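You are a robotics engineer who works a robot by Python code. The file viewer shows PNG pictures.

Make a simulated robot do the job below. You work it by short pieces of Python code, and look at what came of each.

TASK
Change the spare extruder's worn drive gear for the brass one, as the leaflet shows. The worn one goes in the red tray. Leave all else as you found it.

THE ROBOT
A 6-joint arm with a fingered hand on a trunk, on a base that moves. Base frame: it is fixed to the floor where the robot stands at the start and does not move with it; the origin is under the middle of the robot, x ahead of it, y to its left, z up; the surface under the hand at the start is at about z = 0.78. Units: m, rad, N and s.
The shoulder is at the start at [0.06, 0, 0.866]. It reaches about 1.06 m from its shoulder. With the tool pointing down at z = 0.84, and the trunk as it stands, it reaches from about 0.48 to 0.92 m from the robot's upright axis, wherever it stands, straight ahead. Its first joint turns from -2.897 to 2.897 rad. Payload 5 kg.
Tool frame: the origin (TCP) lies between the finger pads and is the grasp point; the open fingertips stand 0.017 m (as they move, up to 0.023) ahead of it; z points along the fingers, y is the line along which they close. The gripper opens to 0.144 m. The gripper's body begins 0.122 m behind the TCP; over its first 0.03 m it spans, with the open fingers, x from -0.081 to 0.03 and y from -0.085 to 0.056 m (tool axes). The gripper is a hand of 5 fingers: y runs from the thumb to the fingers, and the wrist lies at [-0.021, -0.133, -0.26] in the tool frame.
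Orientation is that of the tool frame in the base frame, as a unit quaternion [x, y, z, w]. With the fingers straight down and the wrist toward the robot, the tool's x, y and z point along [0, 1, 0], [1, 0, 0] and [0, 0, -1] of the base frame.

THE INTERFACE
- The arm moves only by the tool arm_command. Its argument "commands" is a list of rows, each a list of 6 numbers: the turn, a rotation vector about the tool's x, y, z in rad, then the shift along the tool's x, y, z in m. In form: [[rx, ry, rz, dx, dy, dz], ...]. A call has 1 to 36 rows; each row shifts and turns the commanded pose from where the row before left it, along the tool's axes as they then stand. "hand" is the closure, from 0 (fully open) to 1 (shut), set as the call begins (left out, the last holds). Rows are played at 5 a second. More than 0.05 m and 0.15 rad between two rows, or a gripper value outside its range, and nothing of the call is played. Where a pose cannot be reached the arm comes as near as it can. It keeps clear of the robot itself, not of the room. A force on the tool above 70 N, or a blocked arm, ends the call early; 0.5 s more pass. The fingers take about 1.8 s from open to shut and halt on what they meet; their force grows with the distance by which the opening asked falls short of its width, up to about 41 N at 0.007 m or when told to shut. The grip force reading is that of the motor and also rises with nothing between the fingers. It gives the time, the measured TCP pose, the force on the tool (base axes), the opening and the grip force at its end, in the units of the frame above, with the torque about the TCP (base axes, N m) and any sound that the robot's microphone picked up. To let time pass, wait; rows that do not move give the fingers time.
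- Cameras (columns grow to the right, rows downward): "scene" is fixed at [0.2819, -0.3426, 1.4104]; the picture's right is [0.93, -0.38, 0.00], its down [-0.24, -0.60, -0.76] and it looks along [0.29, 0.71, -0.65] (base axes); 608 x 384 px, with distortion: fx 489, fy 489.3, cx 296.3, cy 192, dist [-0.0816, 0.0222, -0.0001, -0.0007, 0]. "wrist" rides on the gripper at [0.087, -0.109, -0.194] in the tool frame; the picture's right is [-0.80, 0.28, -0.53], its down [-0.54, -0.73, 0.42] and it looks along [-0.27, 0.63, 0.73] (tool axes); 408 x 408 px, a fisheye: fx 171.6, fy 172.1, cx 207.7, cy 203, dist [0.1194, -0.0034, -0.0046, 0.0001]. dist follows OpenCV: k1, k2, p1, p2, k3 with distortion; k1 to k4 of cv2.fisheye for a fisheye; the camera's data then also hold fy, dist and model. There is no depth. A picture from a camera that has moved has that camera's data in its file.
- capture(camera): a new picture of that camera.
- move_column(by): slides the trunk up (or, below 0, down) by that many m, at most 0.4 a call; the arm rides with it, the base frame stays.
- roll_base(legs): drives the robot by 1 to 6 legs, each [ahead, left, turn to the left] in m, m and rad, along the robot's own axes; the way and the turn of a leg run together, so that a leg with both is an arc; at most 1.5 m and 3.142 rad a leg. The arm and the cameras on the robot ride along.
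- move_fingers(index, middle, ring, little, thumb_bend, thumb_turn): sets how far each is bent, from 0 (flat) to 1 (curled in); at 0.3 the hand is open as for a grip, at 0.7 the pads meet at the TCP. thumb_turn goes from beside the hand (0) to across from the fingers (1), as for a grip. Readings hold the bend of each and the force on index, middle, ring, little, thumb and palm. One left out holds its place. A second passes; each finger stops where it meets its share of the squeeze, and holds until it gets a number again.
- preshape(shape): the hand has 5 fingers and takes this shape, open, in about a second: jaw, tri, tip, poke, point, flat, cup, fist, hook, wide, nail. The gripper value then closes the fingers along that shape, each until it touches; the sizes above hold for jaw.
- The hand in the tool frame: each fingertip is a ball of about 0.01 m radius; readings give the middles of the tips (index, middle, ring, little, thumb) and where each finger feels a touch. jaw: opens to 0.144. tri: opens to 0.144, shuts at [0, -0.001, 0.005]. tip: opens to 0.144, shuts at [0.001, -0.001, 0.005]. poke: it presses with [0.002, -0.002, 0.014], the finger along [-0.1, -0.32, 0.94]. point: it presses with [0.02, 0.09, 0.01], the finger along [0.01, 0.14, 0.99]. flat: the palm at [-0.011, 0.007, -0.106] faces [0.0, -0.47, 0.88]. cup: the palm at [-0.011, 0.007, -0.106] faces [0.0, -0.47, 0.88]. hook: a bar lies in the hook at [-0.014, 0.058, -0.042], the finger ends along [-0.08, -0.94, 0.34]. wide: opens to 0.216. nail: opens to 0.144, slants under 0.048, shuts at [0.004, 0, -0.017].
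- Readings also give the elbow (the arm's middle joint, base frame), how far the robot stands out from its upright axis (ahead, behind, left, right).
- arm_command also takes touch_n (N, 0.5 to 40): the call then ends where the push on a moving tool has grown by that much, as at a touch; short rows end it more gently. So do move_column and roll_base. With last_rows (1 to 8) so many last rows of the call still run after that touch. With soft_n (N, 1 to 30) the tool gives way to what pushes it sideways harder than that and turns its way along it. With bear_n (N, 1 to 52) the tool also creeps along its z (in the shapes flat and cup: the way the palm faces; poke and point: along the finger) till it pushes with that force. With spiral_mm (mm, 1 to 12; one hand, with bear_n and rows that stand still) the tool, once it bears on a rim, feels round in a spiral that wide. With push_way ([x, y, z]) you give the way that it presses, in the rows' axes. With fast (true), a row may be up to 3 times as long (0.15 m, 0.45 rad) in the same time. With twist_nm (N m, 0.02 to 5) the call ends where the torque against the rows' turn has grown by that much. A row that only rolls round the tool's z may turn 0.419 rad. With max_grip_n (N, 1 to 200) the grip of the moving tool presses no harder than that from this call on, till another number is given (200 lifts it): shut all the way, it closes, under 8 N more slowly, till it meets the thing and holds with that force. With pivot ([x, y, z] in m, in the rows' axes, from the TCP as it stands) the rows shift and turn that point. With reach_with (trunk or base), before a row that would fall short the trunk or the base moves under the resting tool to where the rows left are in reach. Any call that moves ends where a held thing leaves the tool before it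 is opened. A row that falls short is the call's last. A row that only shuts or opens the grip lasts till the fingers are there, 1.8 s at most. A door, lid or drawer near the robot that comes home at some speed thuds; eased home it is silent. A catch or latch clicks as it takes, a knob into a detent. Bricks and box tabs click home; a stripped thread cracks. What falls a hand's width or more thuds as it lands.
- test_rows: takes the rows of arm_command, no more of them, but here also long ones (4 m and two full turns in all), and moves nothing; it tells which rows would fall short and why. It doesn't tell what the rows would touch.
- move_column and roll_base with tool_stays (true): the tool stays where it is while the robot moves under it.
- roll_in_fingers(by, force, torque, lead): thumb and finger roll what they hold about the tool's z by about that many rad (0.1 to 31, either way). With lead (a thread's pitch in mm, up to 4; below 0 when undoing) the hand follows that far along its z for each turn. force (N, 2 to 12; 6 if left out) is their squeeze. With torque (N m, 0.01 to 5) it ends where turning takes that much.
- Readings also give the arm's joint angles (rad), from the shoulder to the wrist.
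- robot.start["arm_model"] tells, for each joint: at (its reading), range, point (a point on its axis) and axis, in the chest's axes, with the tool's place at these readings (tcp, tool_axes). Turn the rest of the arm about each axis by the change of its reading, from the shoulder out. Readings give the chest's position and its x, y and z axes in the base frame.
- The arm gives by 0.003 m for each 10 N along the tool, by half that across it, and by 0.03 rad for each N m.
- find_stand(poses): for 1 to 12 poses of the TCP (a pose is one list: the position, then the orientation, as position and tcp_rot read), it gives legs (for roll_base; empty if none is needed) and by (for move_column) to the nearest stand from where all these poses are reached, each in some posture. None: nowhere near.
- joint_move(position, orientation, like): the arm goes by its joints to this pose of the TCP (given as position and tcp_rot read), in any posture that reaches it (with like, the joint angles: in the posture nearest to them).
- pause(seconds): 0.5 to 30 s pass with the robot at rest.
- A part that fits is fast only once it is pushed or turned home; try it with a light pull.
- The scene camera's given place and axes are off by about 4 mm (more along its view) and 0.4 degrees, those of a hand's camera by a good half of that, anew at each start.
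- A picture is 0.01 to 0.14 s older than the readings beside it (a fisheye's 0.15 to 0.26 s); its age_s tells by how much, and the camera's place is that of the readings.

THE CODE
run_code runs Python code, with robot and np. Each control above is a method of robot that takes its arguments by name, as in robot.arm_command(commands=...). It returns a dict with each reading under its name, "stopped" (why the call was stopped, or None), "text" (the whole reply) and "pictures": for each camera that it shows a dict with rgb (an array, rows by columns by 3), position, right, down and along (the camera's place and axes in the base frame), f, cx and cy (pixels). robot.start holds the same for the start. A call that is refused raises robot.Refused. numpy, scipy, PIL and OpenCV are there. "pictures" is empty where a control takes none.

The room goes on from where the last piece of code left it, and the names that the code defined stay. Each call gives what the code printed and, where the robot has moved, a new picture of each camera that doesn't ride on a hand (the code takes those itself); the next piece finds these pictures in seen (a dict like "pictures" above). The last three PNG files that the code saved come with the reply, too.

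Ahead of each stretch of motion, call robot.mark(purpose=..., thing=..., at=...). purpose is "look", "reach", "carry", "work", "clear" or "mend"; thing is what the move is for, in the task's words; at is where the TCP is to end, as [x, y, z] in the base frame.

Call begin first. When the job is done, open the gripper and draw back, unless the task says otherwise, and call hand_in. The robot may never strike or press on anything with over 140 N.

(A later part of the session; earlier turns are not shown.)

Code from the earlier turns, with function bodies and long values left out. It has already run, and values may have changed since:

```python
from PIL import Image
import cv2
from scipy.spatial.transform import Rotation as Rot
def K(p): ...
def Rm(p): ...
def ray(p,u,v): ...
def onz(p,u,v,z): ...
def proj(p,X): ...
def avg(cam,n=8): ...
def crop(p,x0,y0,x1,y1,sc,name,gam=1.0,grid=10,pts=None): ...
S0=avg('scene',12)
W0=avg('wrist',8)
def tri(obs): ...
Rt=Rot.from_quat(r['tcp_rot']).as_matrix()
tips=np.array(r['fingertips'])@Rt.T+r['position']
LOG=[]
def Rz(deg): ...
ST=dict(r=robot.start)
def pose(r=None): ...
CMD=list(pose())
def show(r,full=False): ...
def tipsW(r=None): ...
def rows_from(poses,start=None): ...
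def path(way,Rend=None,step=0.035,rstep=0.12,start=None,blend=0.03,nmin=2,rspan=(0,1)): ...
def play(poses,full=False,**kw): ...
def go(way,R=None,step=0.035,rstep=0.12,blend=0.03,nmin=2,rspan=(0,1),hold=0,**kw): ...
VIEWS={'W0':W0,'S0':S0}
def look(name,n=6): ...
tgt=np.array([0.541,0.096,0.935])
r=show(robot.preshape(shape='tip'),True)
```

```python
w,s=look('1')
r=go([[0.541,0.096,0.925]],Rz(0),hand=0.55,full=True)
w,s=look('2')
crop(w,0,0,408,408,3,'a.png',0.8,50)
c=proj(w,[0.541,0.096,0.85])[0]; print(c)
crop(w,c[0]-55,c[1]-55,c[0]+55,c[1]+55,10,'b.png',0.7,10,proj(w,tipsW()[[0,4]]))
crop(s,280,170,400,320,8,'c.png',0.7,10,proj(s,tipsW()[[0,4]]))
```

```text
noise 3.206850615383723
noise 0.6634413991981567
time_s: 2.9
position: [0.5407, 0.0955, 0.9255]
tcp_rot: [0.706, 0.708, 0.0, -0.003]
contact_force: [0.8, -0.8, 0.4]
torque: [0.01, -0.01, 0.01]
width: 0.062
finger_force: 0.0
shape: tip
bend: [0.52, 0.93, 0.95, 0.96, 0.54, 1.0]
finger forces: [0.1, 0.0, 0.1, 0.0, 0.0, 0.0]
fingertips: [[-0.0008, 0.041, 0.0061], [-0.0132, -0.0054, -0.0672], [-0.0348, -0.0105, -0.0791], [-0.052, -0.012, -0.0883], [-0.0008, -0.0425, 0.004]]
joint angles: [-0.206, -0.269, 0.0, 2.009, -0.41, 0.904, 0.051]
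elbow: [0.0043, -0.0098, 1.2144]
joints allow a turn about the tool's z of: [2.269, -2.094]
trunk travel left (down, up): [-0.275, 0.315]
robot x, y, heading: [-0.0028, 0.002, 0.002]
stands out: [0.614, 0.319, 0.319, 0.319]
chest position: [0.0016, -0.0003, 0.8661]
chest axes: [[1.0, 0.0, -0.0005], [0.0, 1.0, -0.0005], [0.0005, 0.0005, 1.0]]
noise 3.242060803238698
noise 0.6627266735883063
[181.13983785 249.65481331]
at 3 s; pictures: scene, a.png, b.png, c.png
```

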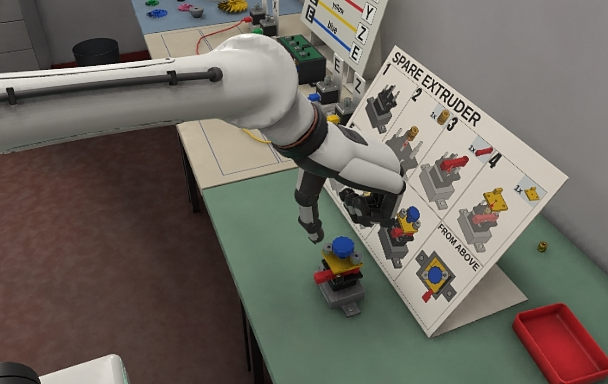

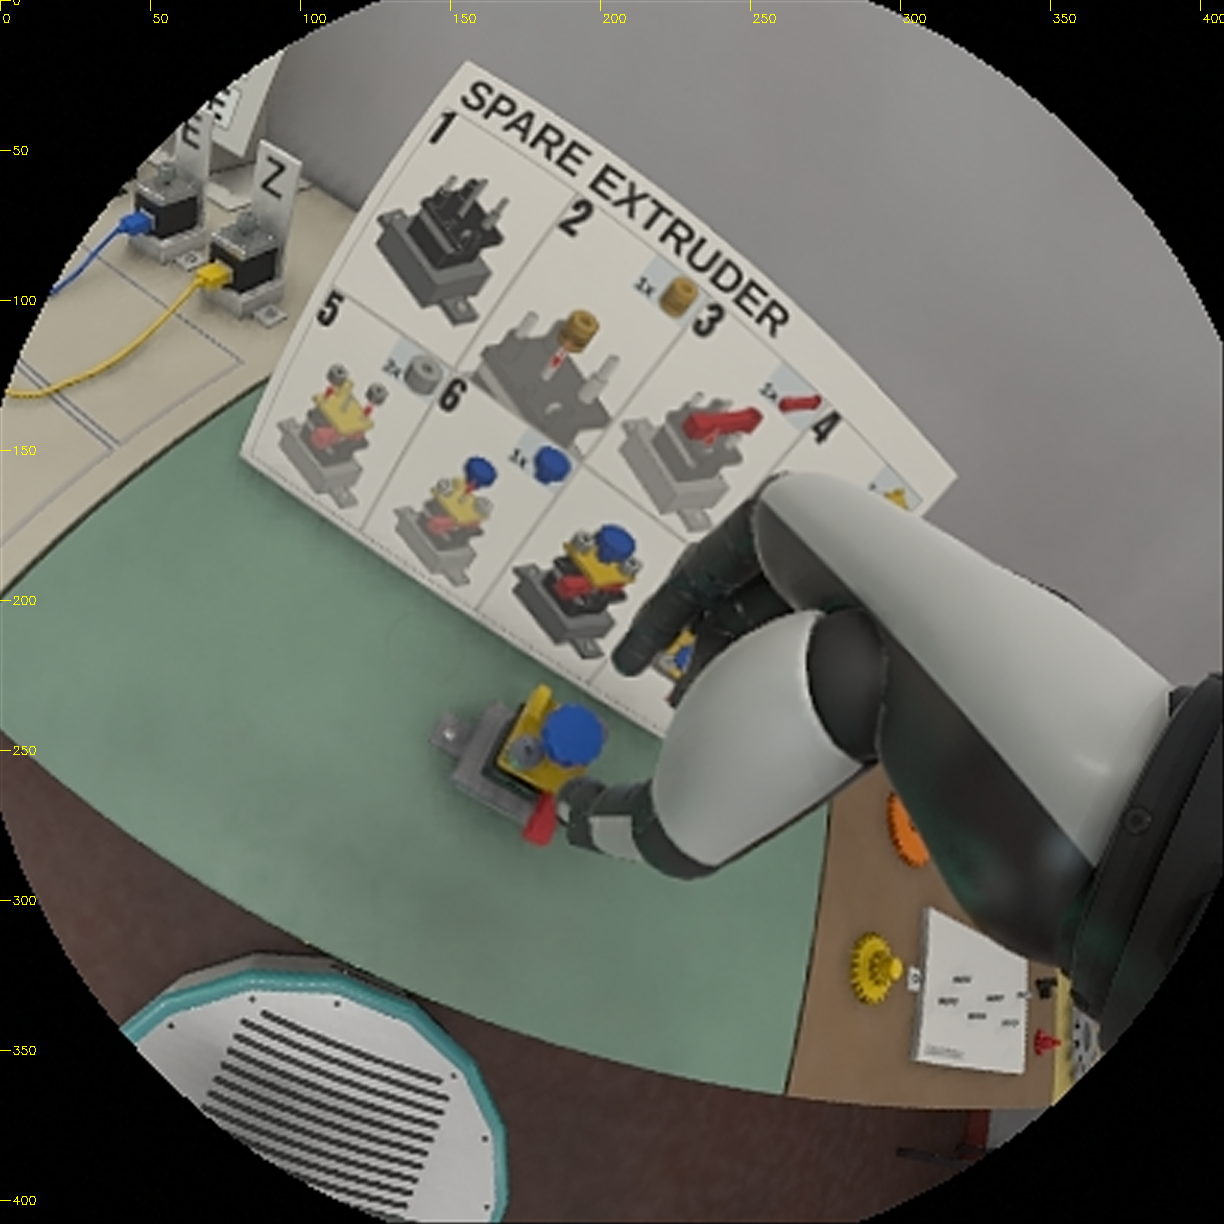

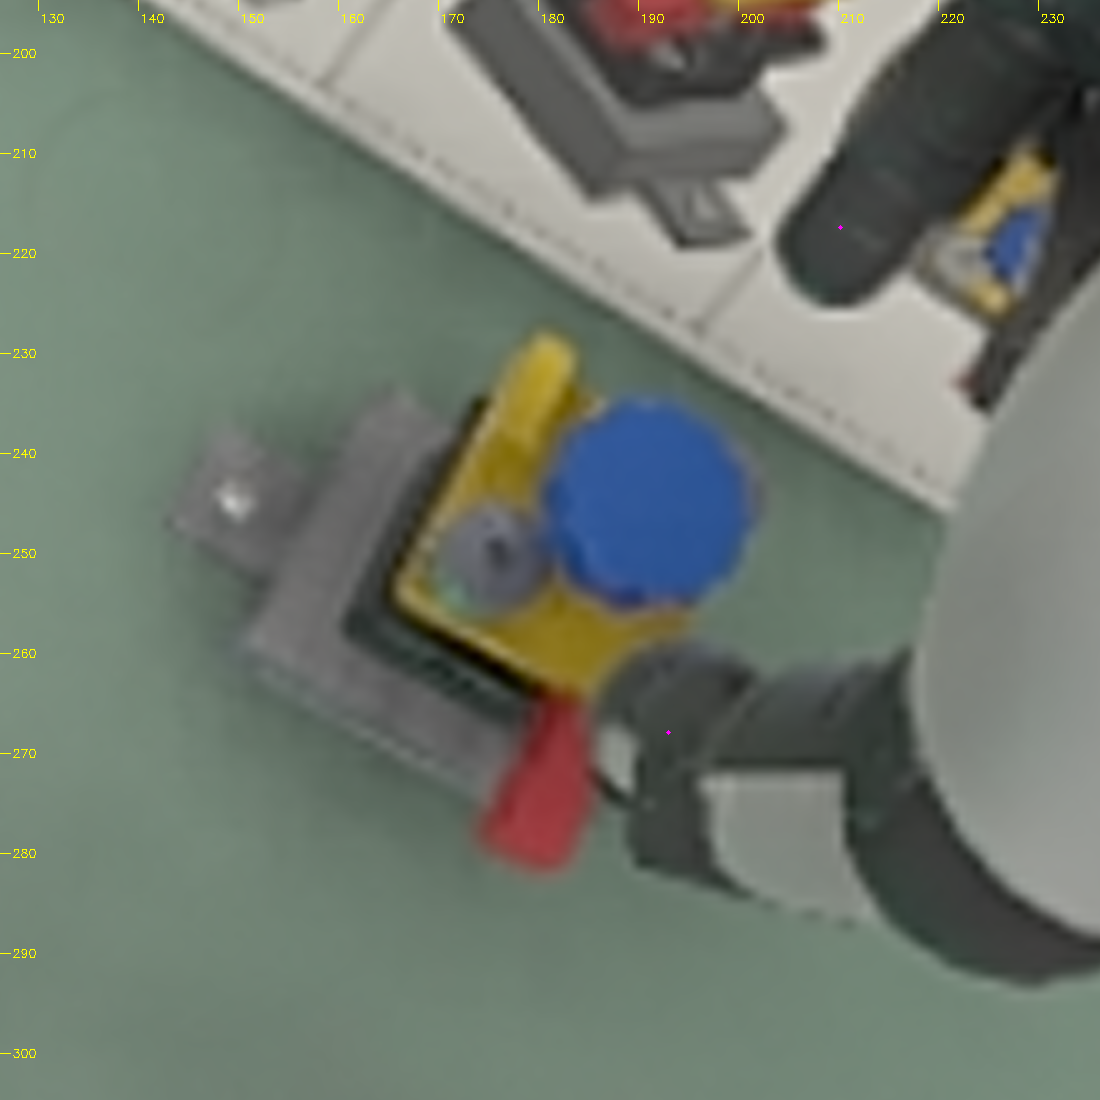

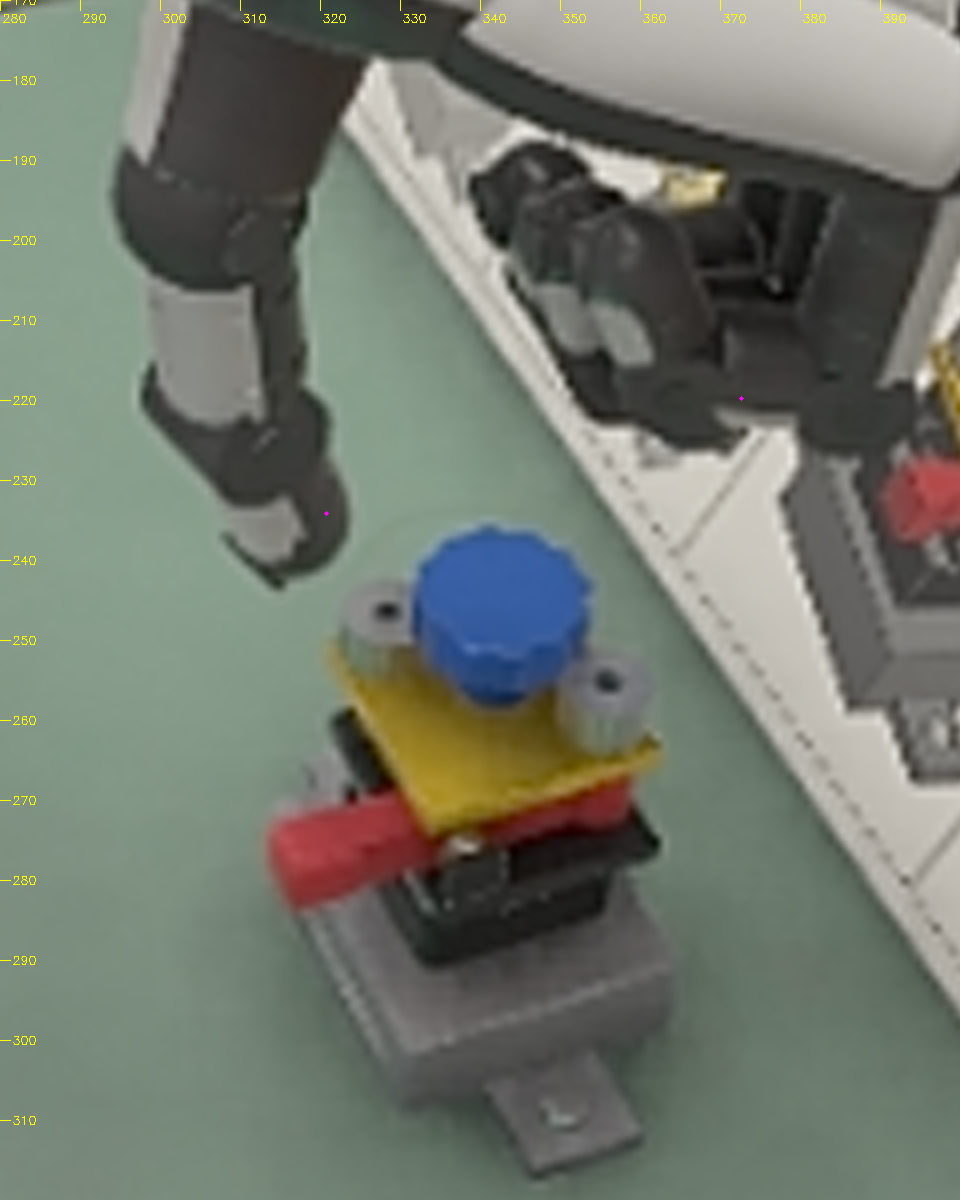

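```python
from scipy.optimize import least_squares
LO=np.array([0.625,0.380,0.783]); LU=np.array([0,-1.,0]); LV=np.array([0.5,0,0.866]); 
CAL=dict(w=np.zeros(6),s=np.zeros(6),leaf=np.zeros(6),v={})
def cal(name,C=None,own=True):
    C=C or CAL; p=VIEWS[name]; q=dict(p); R=Rm(p); pos=np.array(p['position'],float)
    x=C['w'] if name[0]=='W' else C['s']
    pos=pos+R@x[:3]; R=R@Rot.from_rotvec(x[3:]).as_matrix()
    if own and name in C['v']:
        y=C['v'][name]; t=np.array(p['state']['position']); D=Rot.from_rotvec(y[3:]).as_matrix()
        pos=t+D@(pos-t)+y[:3]; R=D@R
    q['position']=pos; q['right'],q['down'],q['along']=R.T; return q
def leafP(uv,C=None):
    C=C or CAL; y=C['leaf']; uv=np.atleast_2d(uv)
    P=np.outer(uv[:,0]-.21,LU)+np.outer(uv[:,1]-.15,LV)
    return P@Rot.from_rotvec(y[3:]).as_matrix().T+LO+.21*LU+.15*LV+y[:3]
RES=0.0005
def rect(name):
    p=cal(name); gu,gv=np.meshgrid(np.arange(-.01,.43,RES),np.arange(.31,-.01,-RES))
    uv=proj(p,leafP(np.stack([gu.ravel(),gv.ravel()],1))).reshape(gu.shape+(2,)).astype(np.float32)
    return cv2.remap(p['rgb'].astype(np.float32),uv[...,0],uv[...,1],cv2.INTER_CUBIC)
def px2uv(x,y): return np.array([-.01+x*RES,.31-y*RES])
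def leafmatch(name,ref='S1',sr=24,hw=36,thr=0.9):
    A=rect(ref);B=rect(name); out={}
    f=lambda I: cv2.GaussianBlur(I.mean(2),(0,0),2.0)
    A=f(A);B=f(B); p=cal(name)
    for y in range(hw+sr,A.shape[0]-hw-sr,58):
        for x in range(hw+sr,A.shape[1]-hw-sr,58):
            T=A[y-hw:y+hw+1,x-hw:x+hw+1]
            if T.std()<14: continue
            m=cv2.matchTemplate(B[y-hw-sr:y+hw+sr+1,x-hw-sr:x+hw+sr+1],T,cv2.TM_CCOEFF_NORMED)
            j,i=np.unravel_index(m.argmax(),m.shape)
            if m[j,i]<thr or min(i,j)==0 or max(i,j)==2*sr: continue
            dx=.5*(m[j,i-1]-m[j,i+1])/(m[j,i-1]-2*m[j,i]+m[j,i+1]); dy=.5*(m[j-1,i]-m[j+1,i])/(m[j-1,i]-2*m[j,i]+m[j+1,i])
            out[(x,y)]=(proj(cal(ref),leafP(px2uv(x,y)))[0],proj(p,leafP(px2uv(x+i-sr+dx,y+j-sr+dy)))[0])
    return list(out.values())
M={n:leafmatch(n) for n in ('W0','W1','W2')}
print({n:len(v) for n,v in M.items()})
def rays(p,uv):
    pt=np.array(uv,float).reshape(-1,1,2)
    n=(cv2.fisheye.undistortPoints if p['model']=='fisheye' else cv2.undistortPoints)(pt,K(p),np.array(p['dist'],float))[:,0]
    d=np.c_[n,np.ones(len(n))]@Rm(p).T; return d/np.linalg.norm(d,axis=1)[:,None]
PTS={}   # name -> list of (view,(u,v),sigma)
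PZ={}    # name -> (z,sigma)
KNOWN=[] # (view, X, (u,v), sigma)
def BA(sv=(0.0004,0.0015),verbose=True):
    names=sorted(set(M)|{o[0] for v in PTS.values() for o in v if o[0][0]=='W'}); pn=list(PTS)
    X0=[tri([(cal(o[0]),o[1]) for o in PTS[k]])[0] for k in pn]
    def un(x):
        C=dict(w=x[:6],s=x[6:12],leaf=x[12:18],v={n:x[18+6*i:24+6*i] for i,n in enumerate(names)})
        return C,x[18+6*len(names):].reshape(-1,3)
    def res(x,parts=False):
        C,X=un(x); cams={}
        def cam(n):
            k=n if n[0]=='W' else 'S1'
            if k not in cams: cams[k]=cal(k,C)
            return cams[k]
        r=[C['w'][:3]/.0018,C['w'][3:]/.003,C['s'][:3]/np.array([.003,.003,.005]),C['s'][3:]/.005,C['leaf']/.05]
        for n in names: r+=[C['v'][n][:3]/sv[0],C['v'][n][3:]/sv[1]]
        o=leafP([[0,0],[1,0],[0,1]],C); nrm=np.cross(o[1]-o[0],o[2]-o[0]); s=cam('S1'); info={}
        for n,v in M.items():
            if not v: continue
            a=np.array([m[0] for m in v]);b=np.array([m[1] for m in v]); d=rays(s,a)
            P=s['position']+d*(((o[0]-s['position'])@nrm)/(d@nrm))[:,None]
            e=proj(cam(n),P)-b; info[n]=round(float(np.sqrt((e**2).mean())),2); r.append(e.ravel()/0.3)
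        for k,Xk in zip(pn,X):
            for n,uv,sg in PTS[k]:
                e=proj(cam(n),Xk)[0]-uv; r.append(e/sg); info[k+':'+n]=e.round(2).tolist()
            if k in PZ: r.append([(Xk[2]-PZ[k][0])/PZ[k][1]])
        for n,Xk,uv,sg in KNOWN:
            e=proj(cam(n),Xk)[0]-uv; r.append(e/sg); info['known:'+n+str(uv)]=e.round(2).tolist()
        return info if parts else np.concatenate(r)
    x0=np.concatenate([CAL['w'],CAL['s'],CAL['leaf']]+[CAL['v'].get(n,np.zeros(6)) for n in names]+X0)
    so=least_squares(res,x0,loss='soft_l1',f_scale=2.0,x_scale=0.001,max_nfev=30)
    C,X=un(so.x); CAL.update(C)
    if verbose:
        print(res(so.x,True)); print('w',(C['w']*1000).round(1),'s',(C['s']*1000).round(1))
        for n in names: print(n,(C['v'][n]*1000).round(2))
    P={k:x for k,x in zip(pn,X)}
    for k in P: print(k,P[k].round(4))
    return P
BA()
M={n:leafmatch(n) for n in ('W0','W1','W2')}
print({n:len(v) for n,v in M.items()})
BA()
Image.fromarray(np.clip(cv2.resize(rect('W2'),None,fx=2,fy=2,interpolation=cv2.INTER_CUBIC),0,255).astype(np.uint8)).save('a.png')
crop(VIEWS['W2'],138,222,208,287,16,'b.png',0.7,5)
```

```text
{'W0': 40, 'W1': 41, 'W2': 85}
{'W0': 0.06, 'W1': 0.07, 'W2': 0.08}
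w [-0.7 -1.   0.  -3.6 -1.6 -0.5] s [-0.1  2.3 -9.8  2.  11.1  1.6]
W0 [-0.02 -0.09  0.2  -0.82 -0.59  0.17]
W1 [-0.24 -0.14 -0.41 -0.54  1.75 -0.28]
W2 [ 0.29  0.3   0.18  1.25 -0.   -0.15]
{'W0': 44, 'W1': 45, 'W2': 87}
{'W0': 0.09, 'W1': 0.09, 'W2': 0.12}
w [-0.7 -1.   0.  -3.4 -1.4 -0.7] s [-0.2  2.2 -9.8  2.1 11.2  2. ]
W0 [-0.01 -0.1   0.21 -1.03 -0.66  0.28]
W1 [-0.25 -0.13 -0.41 -0.49  1.69 -0.2 ]
W2 [ 0.29  0.3   0.16  1.36  0.07 -0.32]
at 3 s; pictures: a.png, b.png
```

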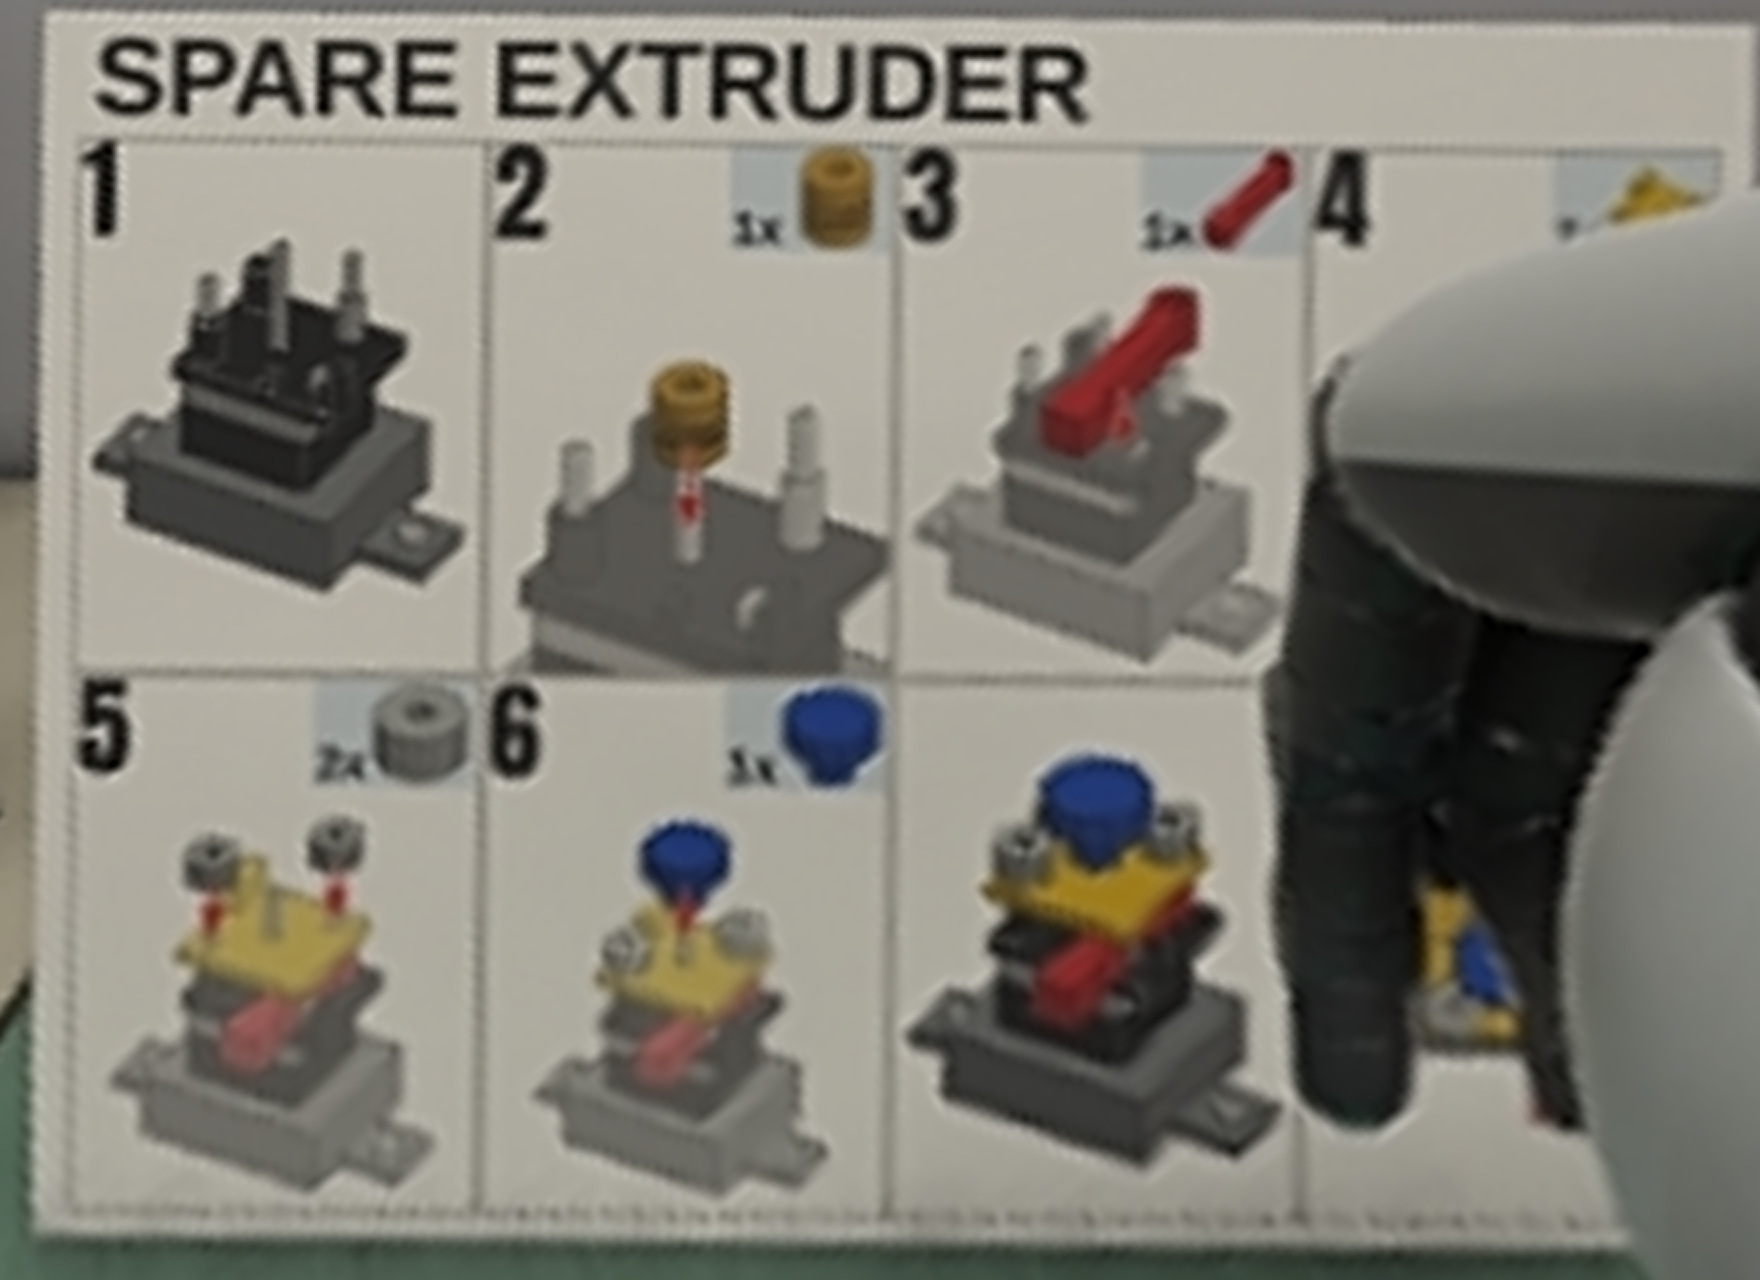

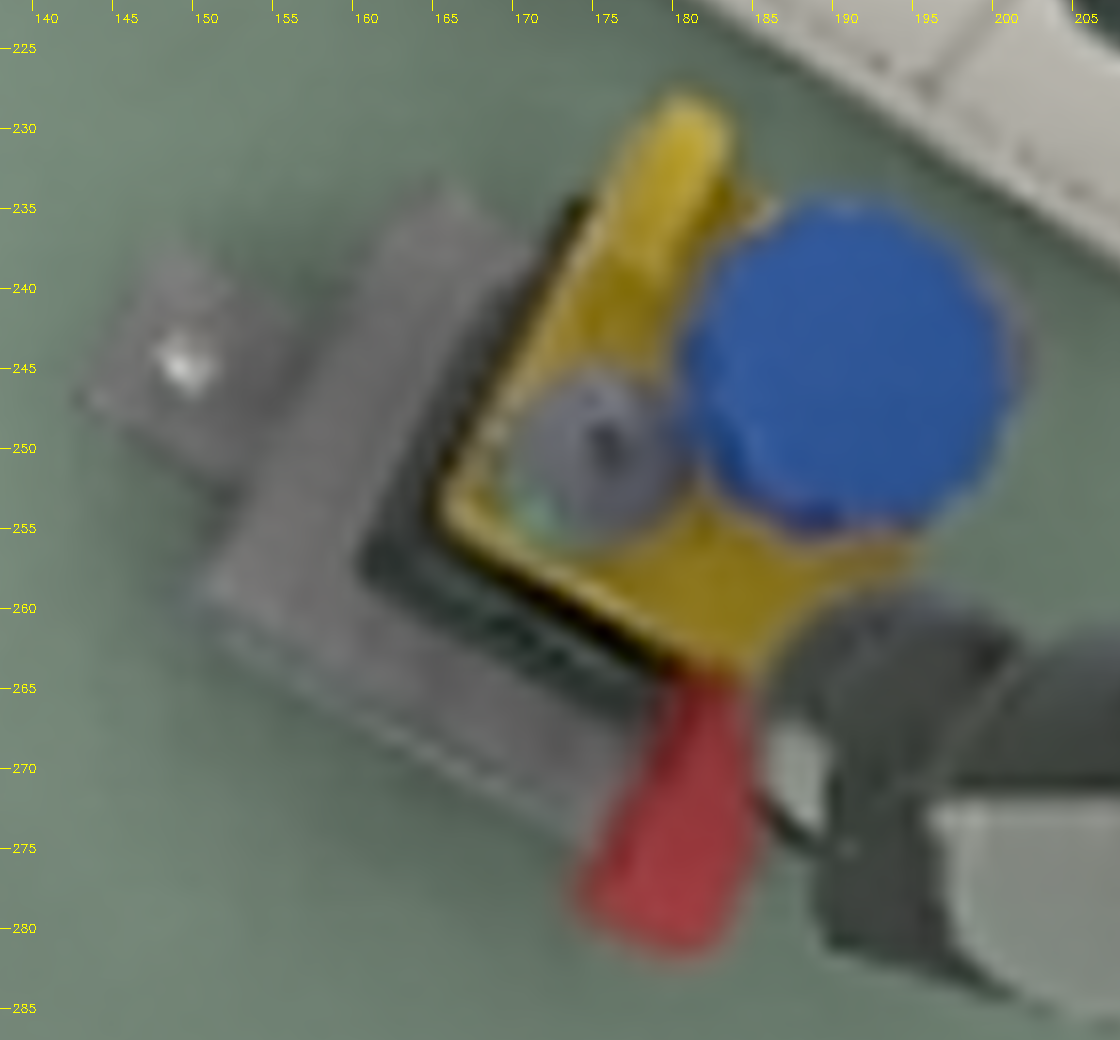

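```python
W2=cal('W2'); SC=cal('S1')
for k,(a,b) in dict(knob=((342.7,244.2),(191.4,244.3)),nutA=((328.2,246.5),(175.7,250.0)),plateNL=((320.6,250.3),(165.5,254.0)),levL=((313.8,273.3),(174.5,277.3)),levR=((316.8,278.5),(181.2,281.3)),baseNL=((314.5,270.3),(150.3,258.7))).items():
    X,e=tri([(SC,a),(W2,b)]); print(k,X.round(4),e)
for z in (.865,.87): print('nutB',onz(SC,355.8,255.5,z).round(4))
for z in (.855,.86): print('plate NR',onz(SC,333.8,273,z).round(4),'FR',onz(SC,362.5,263.6,z).round(4))
for nm,(u,v,z) in dict(baseBL=(329.5,308.8,.78),baseBR=(363.3,298.3,.78),tabL=(346.5,317.3,.78),tabR=(360,312.8,.78),screw=(350.6,308.5,.785),gear=(541,248.3,.78),geartop=(542.8,243.8,.795)).items():
    print(nm,onz(SC,u,v,z).round(4))
print(onz(W2,149.6,244.6,.785))
print(tri([(SC,(315.2,174.3)),(cal('W0'),(150,186))]),tri([(SC,(223,175)),(cal('W0'),(250/3-.33,670/3-.33))]))
print(proj(W2,tipsW()[[0,4]]),proj(SC,tipsW()[[0,4]]))
def ortho(p,z,c,half=0.05,res=0.0001,gam=0.7,grid=0.01):
    # top-down view, +x up, +y left
    a=np.arange(half,-half,-res); gy,gx=np.meshgrid(c[1]+a,c[0]+a)
    uv=proj(p,np.stack([gx.ravel(),gy.ravel(),np.full(gx.size,z)],1)).reshape(gx.shape+(2,)).astype(np.float32)
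    o=cv2.remap((np.clip(p['rgb']/255.,0,1)**gam*255).astype(np.float32),uv[...,0],uv[...,1],cv2.INTER_CUBIC)
    o=np.ascontiguousarray(np.clip(o,0,255).astype(np.uint8))
    if grid:
        for x in np.arange(np.ceil((c[0]-half)/grid)*grid,c[0]+half,grid):
            Y=int(round((c[0]+half-x)/res)); cv2.putText(o,'%.0f'%(x*1000),(2,Y+4),0,0.4,(255,255,0),1)
            for y in np.arange(np.ceil((c[1]-half)/grid)*grid,c[1]+half,grid):
                X=int(round((c[1]+half-y)/res)); cv2.drawMarker(o,(X,Y),(255,0,255),cv2.MARKER_CROSS,5,1)
        for y in np.arange(np.ceil((c[1]-half)/grid)*grid,c[1]+half,grid):
            X=int(round((c[1]+half-y)/res)); cv2.putText(o,'%.0f'%(y*1000),(X-10,12),0,0.4,(255,255,0),1)
    return o
def sav(ims,name): Image.fromarray(np.hstack(ims) if isinstance(ims,list) else ims).save(name)
sav([ortho(W2,.857,(.54,.095),.04),ortho(SC,.857,(.54,.095),.04)],'a.png')
sav([ortho(W2,.883,(.54,.095),.04),ortho(SC,.883,(.54,.095),.04)],'b.png')
```

```text
knob [0.5452 0.0943 0.8799] [array([-0.02,  0.01]), array([ 0.01, -0.02])]
nutA [0.5294 0.1104 0.8658] [array([-0.02,  0.01]), array([ 0.01, -0.02])]
plateNL [0.5207 0.1194 0.8516] [array([-0.33,  0.16]), array([ 0.2, -0.3])]
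levL [0.4951 0.0873 0.8431] [array([-0.12,  0.05]), array([ 0.07, -0.1 ])]
levR [0.4938 0.0746 0.8454] [array([-0.34,  0.13]), array([ 0.18, -0.28])]
baseNL [0.5164 0.1291 0.7956] [array([-0.33,  0.13]), array([ 0.19, -0.25])]
nutB [0.5604 0.0779 0.865 ]
nutB [0.5578 0.074  0.87  ]
plate NR [0.5185 0.0672 0.855 ] FR [0.5671 0.067  0.855 ]
plate NR [0.5164 0.0635 0.86  ] FR [0.5645 0.0633 0.86  ]
baseBL [0.512  0.0595 0.78  ]
baseBR [0.5712 0.0569 0.78  ]
tabL [0.5294 0.0347 0.78  ]
tabR [0.5528 0.034  0.78  ]
screw [0.5409 0.044  0.785 ]
gear [0.9238 0.0272 0.78  ]
geartop [0.9198 0.0255 0.795 ]
[0.54256979 0.14143955 0.785     ]
(array([0.63528814, 0.38411429, 0.777722  ]), [array([ 0.02, -0.02]), array([-0.01,  0.02])]) (array([0.45554811, 0.46075688, 0.77423455]), [array([ 0.15, -0.06]), array([-0.09,  0.13])])
[[210.9017424  217.67482156]
 [193.77763663 268.26407866]] [[366.21609104 218.68579998]
 [315.15777076 232.93957327]]
at 3 s; pictures: a.png, b.png
```

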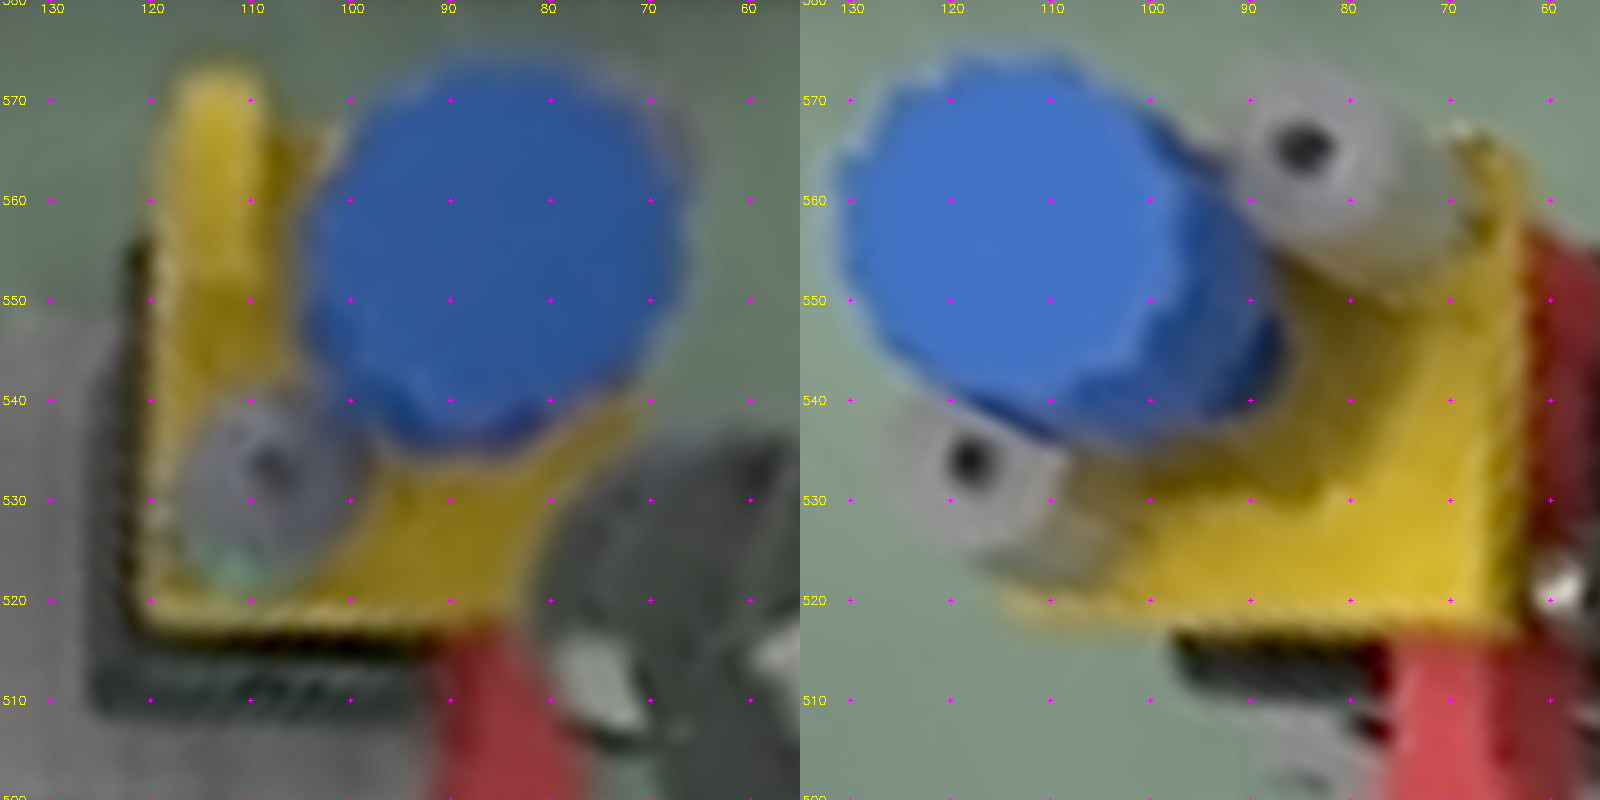

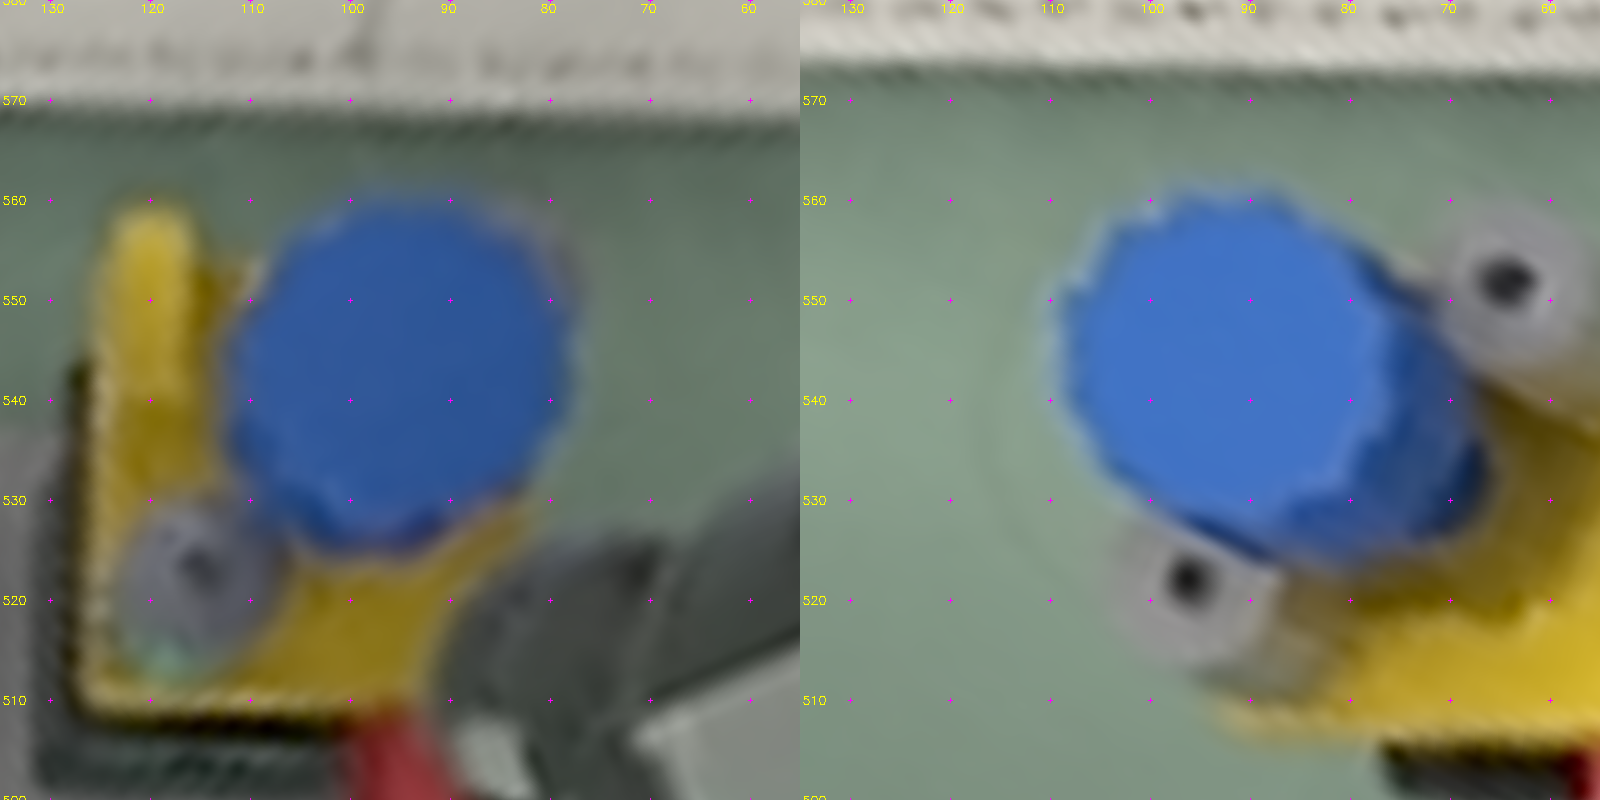

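```python
def H(w): return float(np.clip(1-w/0.138,0,1))
def still(n=2,**kw): return play([tuple(CMD)]*n,**kw)
def fing():
    r=ST['r']; t=np.array(r['fingertips']); print('tips tool',t[0],t[4],'mid world',tipsW()[[0,4]].mean(0).round(4),'grip',r['finger_force'],{k:v for k,v in r.items() if 'touch' in k or 'sound' in k or 'mean' in k})
robot.mark(purpose='reach',thing='blue knob',at=[0.546,0.095,0.880])
r=go([[0.546,0.0952,0.90],[0.546,0.0952,0.880]],step=0.015,hand=H(0.046),hold=2); fing()
w,s=look('3')
w=cal('W3'); s=cal('S3')
crop(w,170,215,235,280,14,'a.png',0.7,5,proj(w,np.r_[tipsW()[[0,4]],[[0.5452,0.0943,0.8799]]]))
crop(s,300,215,390,305,11,'b.png',0.7,5,proj(s,tipsW()[[0,4]]))
```

```text
t 5.0 pos [0.5455 0.0958 0.8825] yaw 0.00 tilt [0.16 0.  ] F [1.0, -0.6, -0.3] T [-0.03, 0.01, 0.03] w 0.0454 ff [0.1, 0.1, 0.0, 0.1, 0.0, 0.1] stop None
tips tool [0.     0.0334 0.0062] [-0.0006 -0.0353  0.0031] mid world [0.5446 0.0955 0.8778] grip 0.0 {'mean force': [0.25, 0.03, 0.08]}
noise 3.9728170477119877
noise 0.6634231641784093
at 5 s; pictures: scene, a.png, b.png
```

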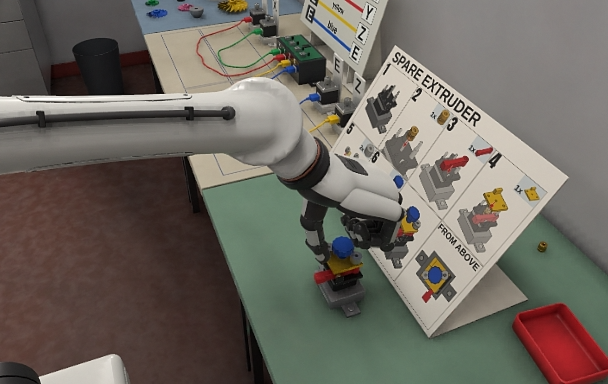

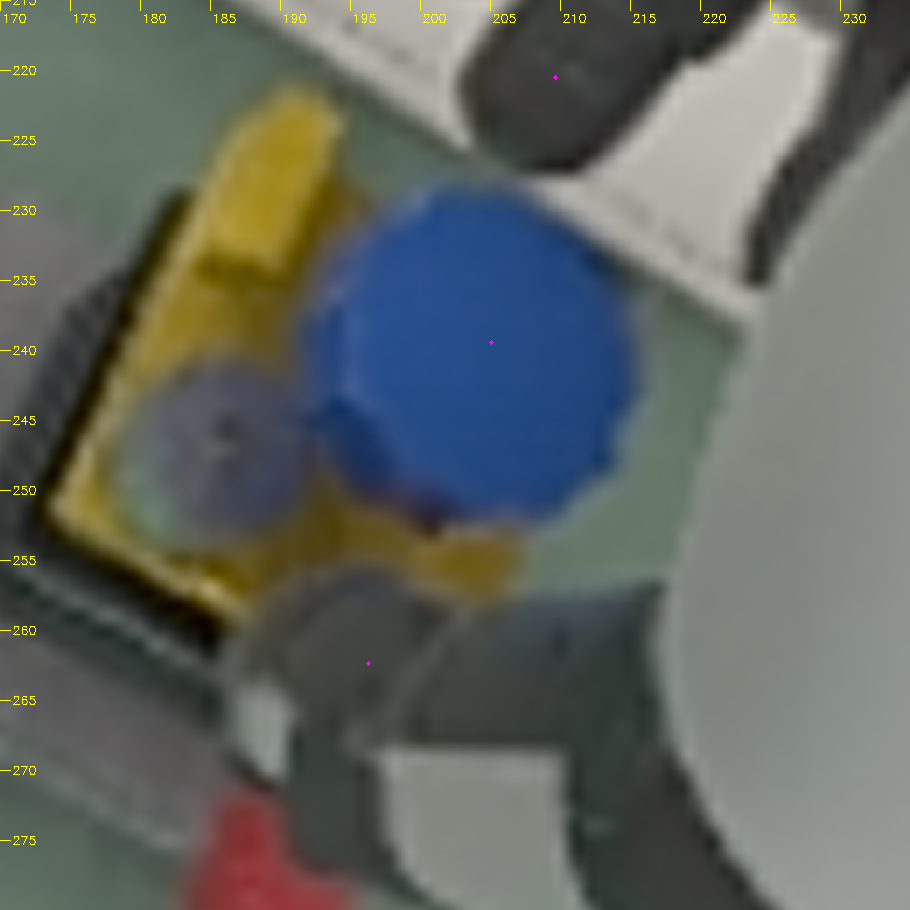

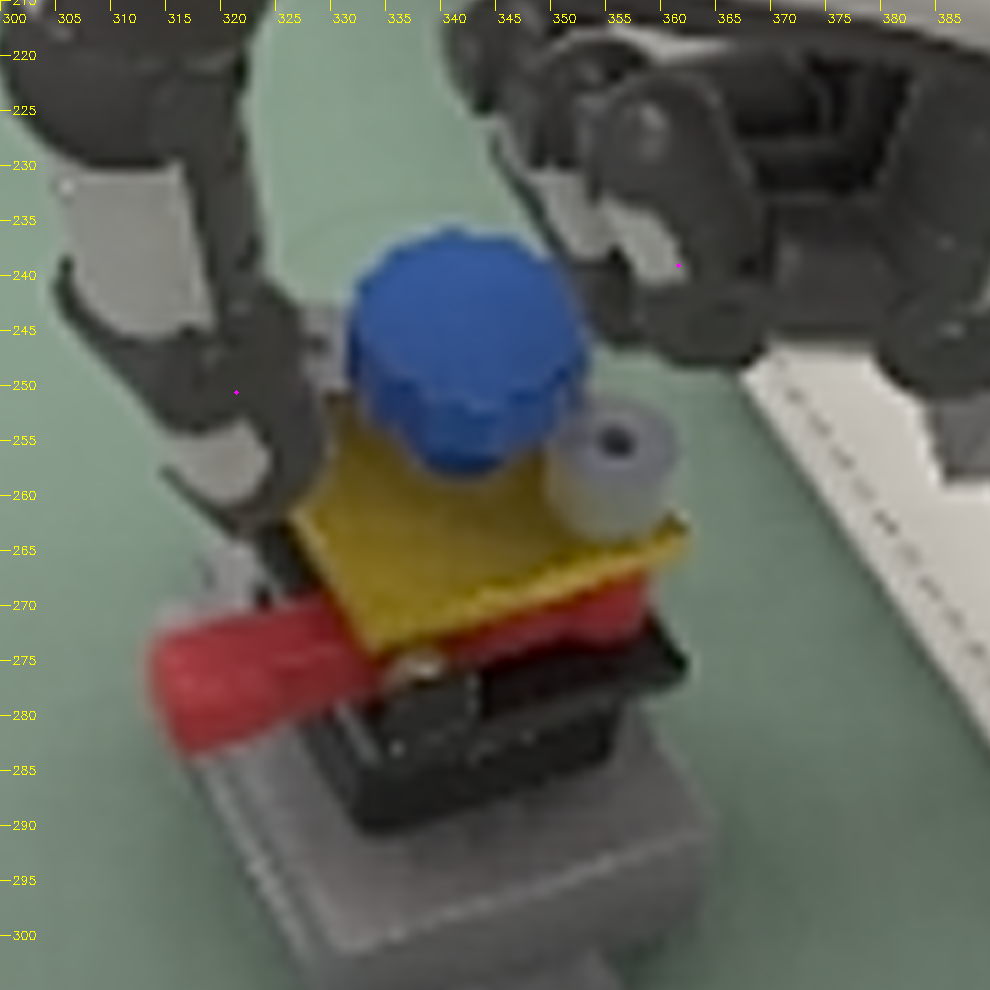

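```python
def rel(d,n=2,hold=0,**kw):
    return go([CMD[0]+np.array(d)],nmin=n,hold=hold,**kw)
M['W3']=leafmatch('W3')
PTS['knob']=[('S1',(342.7,244.2),.4),('W2',(191.4,244.3),.4),('W3',(205,240),.5)]
BA()
CMD[:]=pose()[0],Rz(0)
r=rel([0.0005,-0.001,-0.0025],n=2); fing()
r=still(3,hand=1,max_grip_n=18,full=True); fing()
```

```text
{'W0': 0.09, 'W1': 0.09, 'W2': 0.12, 'W3': 0.16, 'knob:S1': [-0.03, 0.02], 'knob:W2': [0.13, 0.16], 'knob:W3': [-0.15, -0.26]}
w [-0.4 -0.8  0.4 -4.7 -1.  -1.2] s [-1.1  1.  -5.8  2.  10.9  2.6]
W0 [-0.02 -0.17  0.31 -0.7  -1.01 -0.13]
W1 [-0.28 -0.2  -0.32 -0.19  1.32 -0.62]
W2 [-0.19  1.05  0.51  2.91 -0.51  0.91]
W3 [ 0.64 -0.26 -0.51 -1.84  1.41 -0.4 ]
knob [0.5435 0.0949 0.8823]
t 5.7 pos [0.546  0.0934 0.8777] yaw 0.00 tilt [ 0.08 -0.08] F [-0.8, -0.9, -0.1] T [0.02, 0.02, -0.01] w 0.0454 ff [0.0, 0.0, 0.1, 0.0, 0.1, 0.0] stop None
tips tool [0.     0.0334 0.0062] [-0.0006 -0.0353  0.0031] mid world [0.5451 0.0931 0.873 ] grip 0.0 {}
time_s: 7.4
position: [0.5461, 0.0931, 0.8786]
tcp_rot: [0.707, 0.707, 0.0, 0.001]
contact_force: [1.1, -0.1, 0.2]
mean force: [0.55, 0.44, 0.03]
torque: [0.04, 0.01, -0.02]
width: 0.0263
finger_force: 8.3
shape: tip
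bend: [0.63, 0.97, 0.98, 1.0, 0.61, 1.0]
finger forces: [10.0, 0.0, 0.0, 0.1, 8.5, 0.0]
fingertips: [[0.0009, 0.0211, 0.0062], [-0.0116, -0.0046, -0.0755], [-0.0348, -0.0102, -0.0867], [-0.0512, -0.0105, -0.0946], [0.0005, -0.0281, 0.0036]]
touch: [[0.0006, 0.0147, 0.0044], -, -, -, [-0.0008, -0.019, 0.0035]]
joint angles: [-0.201, -0.236, 0.0, 2.098, -0.396, 0.761, 0.12]
elbow: [0.0179, -0.0079, 1.2197]
joints allow a turn about the tool's z of: [2.618, -2.094]
trunk travel left (down, up): [-0.275, 0.315]
robot x, y, heading: [-0.0028, 0.002, 0.002]
stands out: [0.606, 0.319, 0.319, 0.319]
chest position: [0.0017, -0.0002, 0.866]
chest axes: [[1.0, 0.0, -0.0006], [0.0, 1.0, -0.0006], [0.0006, 0.0006, 1.0]]
tips tool [0.0009 0.0211 0.0062] [ 0.0005 -0.0281  0.0036] mid world [0.5426 0.0938 0.8737] grip 8.3 {'mean force': [0.55, 0.44, 0.03], 'touch': [[0.0006, 0.0147, 0.0044], None, None, None, [-0.0008, -0.019, 0.0035]]}
at 7 s; pictures: scene
```

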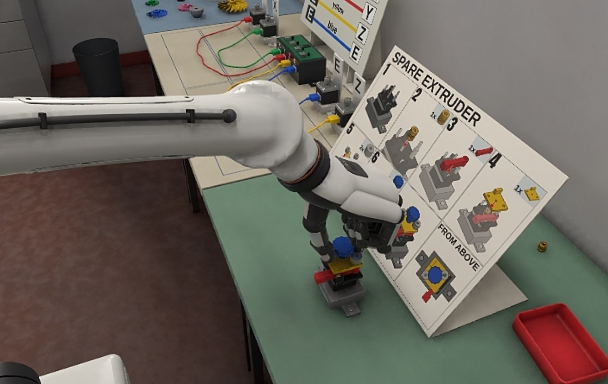

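```python
w,s=look('4')
G={}  # grasp records
def rec(name):
    r=ST['r']; G[name]=dict(pos=np.array(r['position']),cmd=CMD[0].copy(),R=pose()[1],tips=np.array(r['fingertips'])[[0,4]],touch=r.get('touch'),w=r['width'])
rec('knob')
robot.mark(purpose='work',thing='blue knob',at=[0.546,0.094,0.905])
r=go([CMD[0]+[0,0,0.026]],step=0.004,touch_n=20); fing()
w,s=look('5')
sav([crop(VIEWS['W4'],170,215,235,280,11,None,0.7,5),crop(VIEWS['W5'],170,215,235,280,11,None,0.7,5)],'a.png')
sav([crop(VIEWS['S4'],305,210,385,300,9,None,0.7,5),crop(VIEWS['S5'],305,210,385,300,9,None,0.7,5)],'b.png')
```

```text
noise 4.628045859508434
noise 0.662889072031789
t 9.7 pos [0.5461 0.0927 0.9046] yaw 0.00 tilt [0.16 0.  ] F [-0.2, -0.5, -0.3] T [0.03, 0.0, -0.01] w 0.0147 ff [4.9, 0.0, 0.0, 0.0, 4.0, 0.0] stop None
tips tool [0.0022 0.01   0.0042] [-0.0001 -0.0176  0.0038] mid world [0.5423 0.0938 0.9006] grip 8.0 {'touch': [[0.002, 0.0176, -0.0209], None, None, None, [0.0013, -0.0183, -0.0189]]}
noise 5.936082336729523
noise 0.6636245534821869
at 10 s; pictures: scene, a.png, b.png
```

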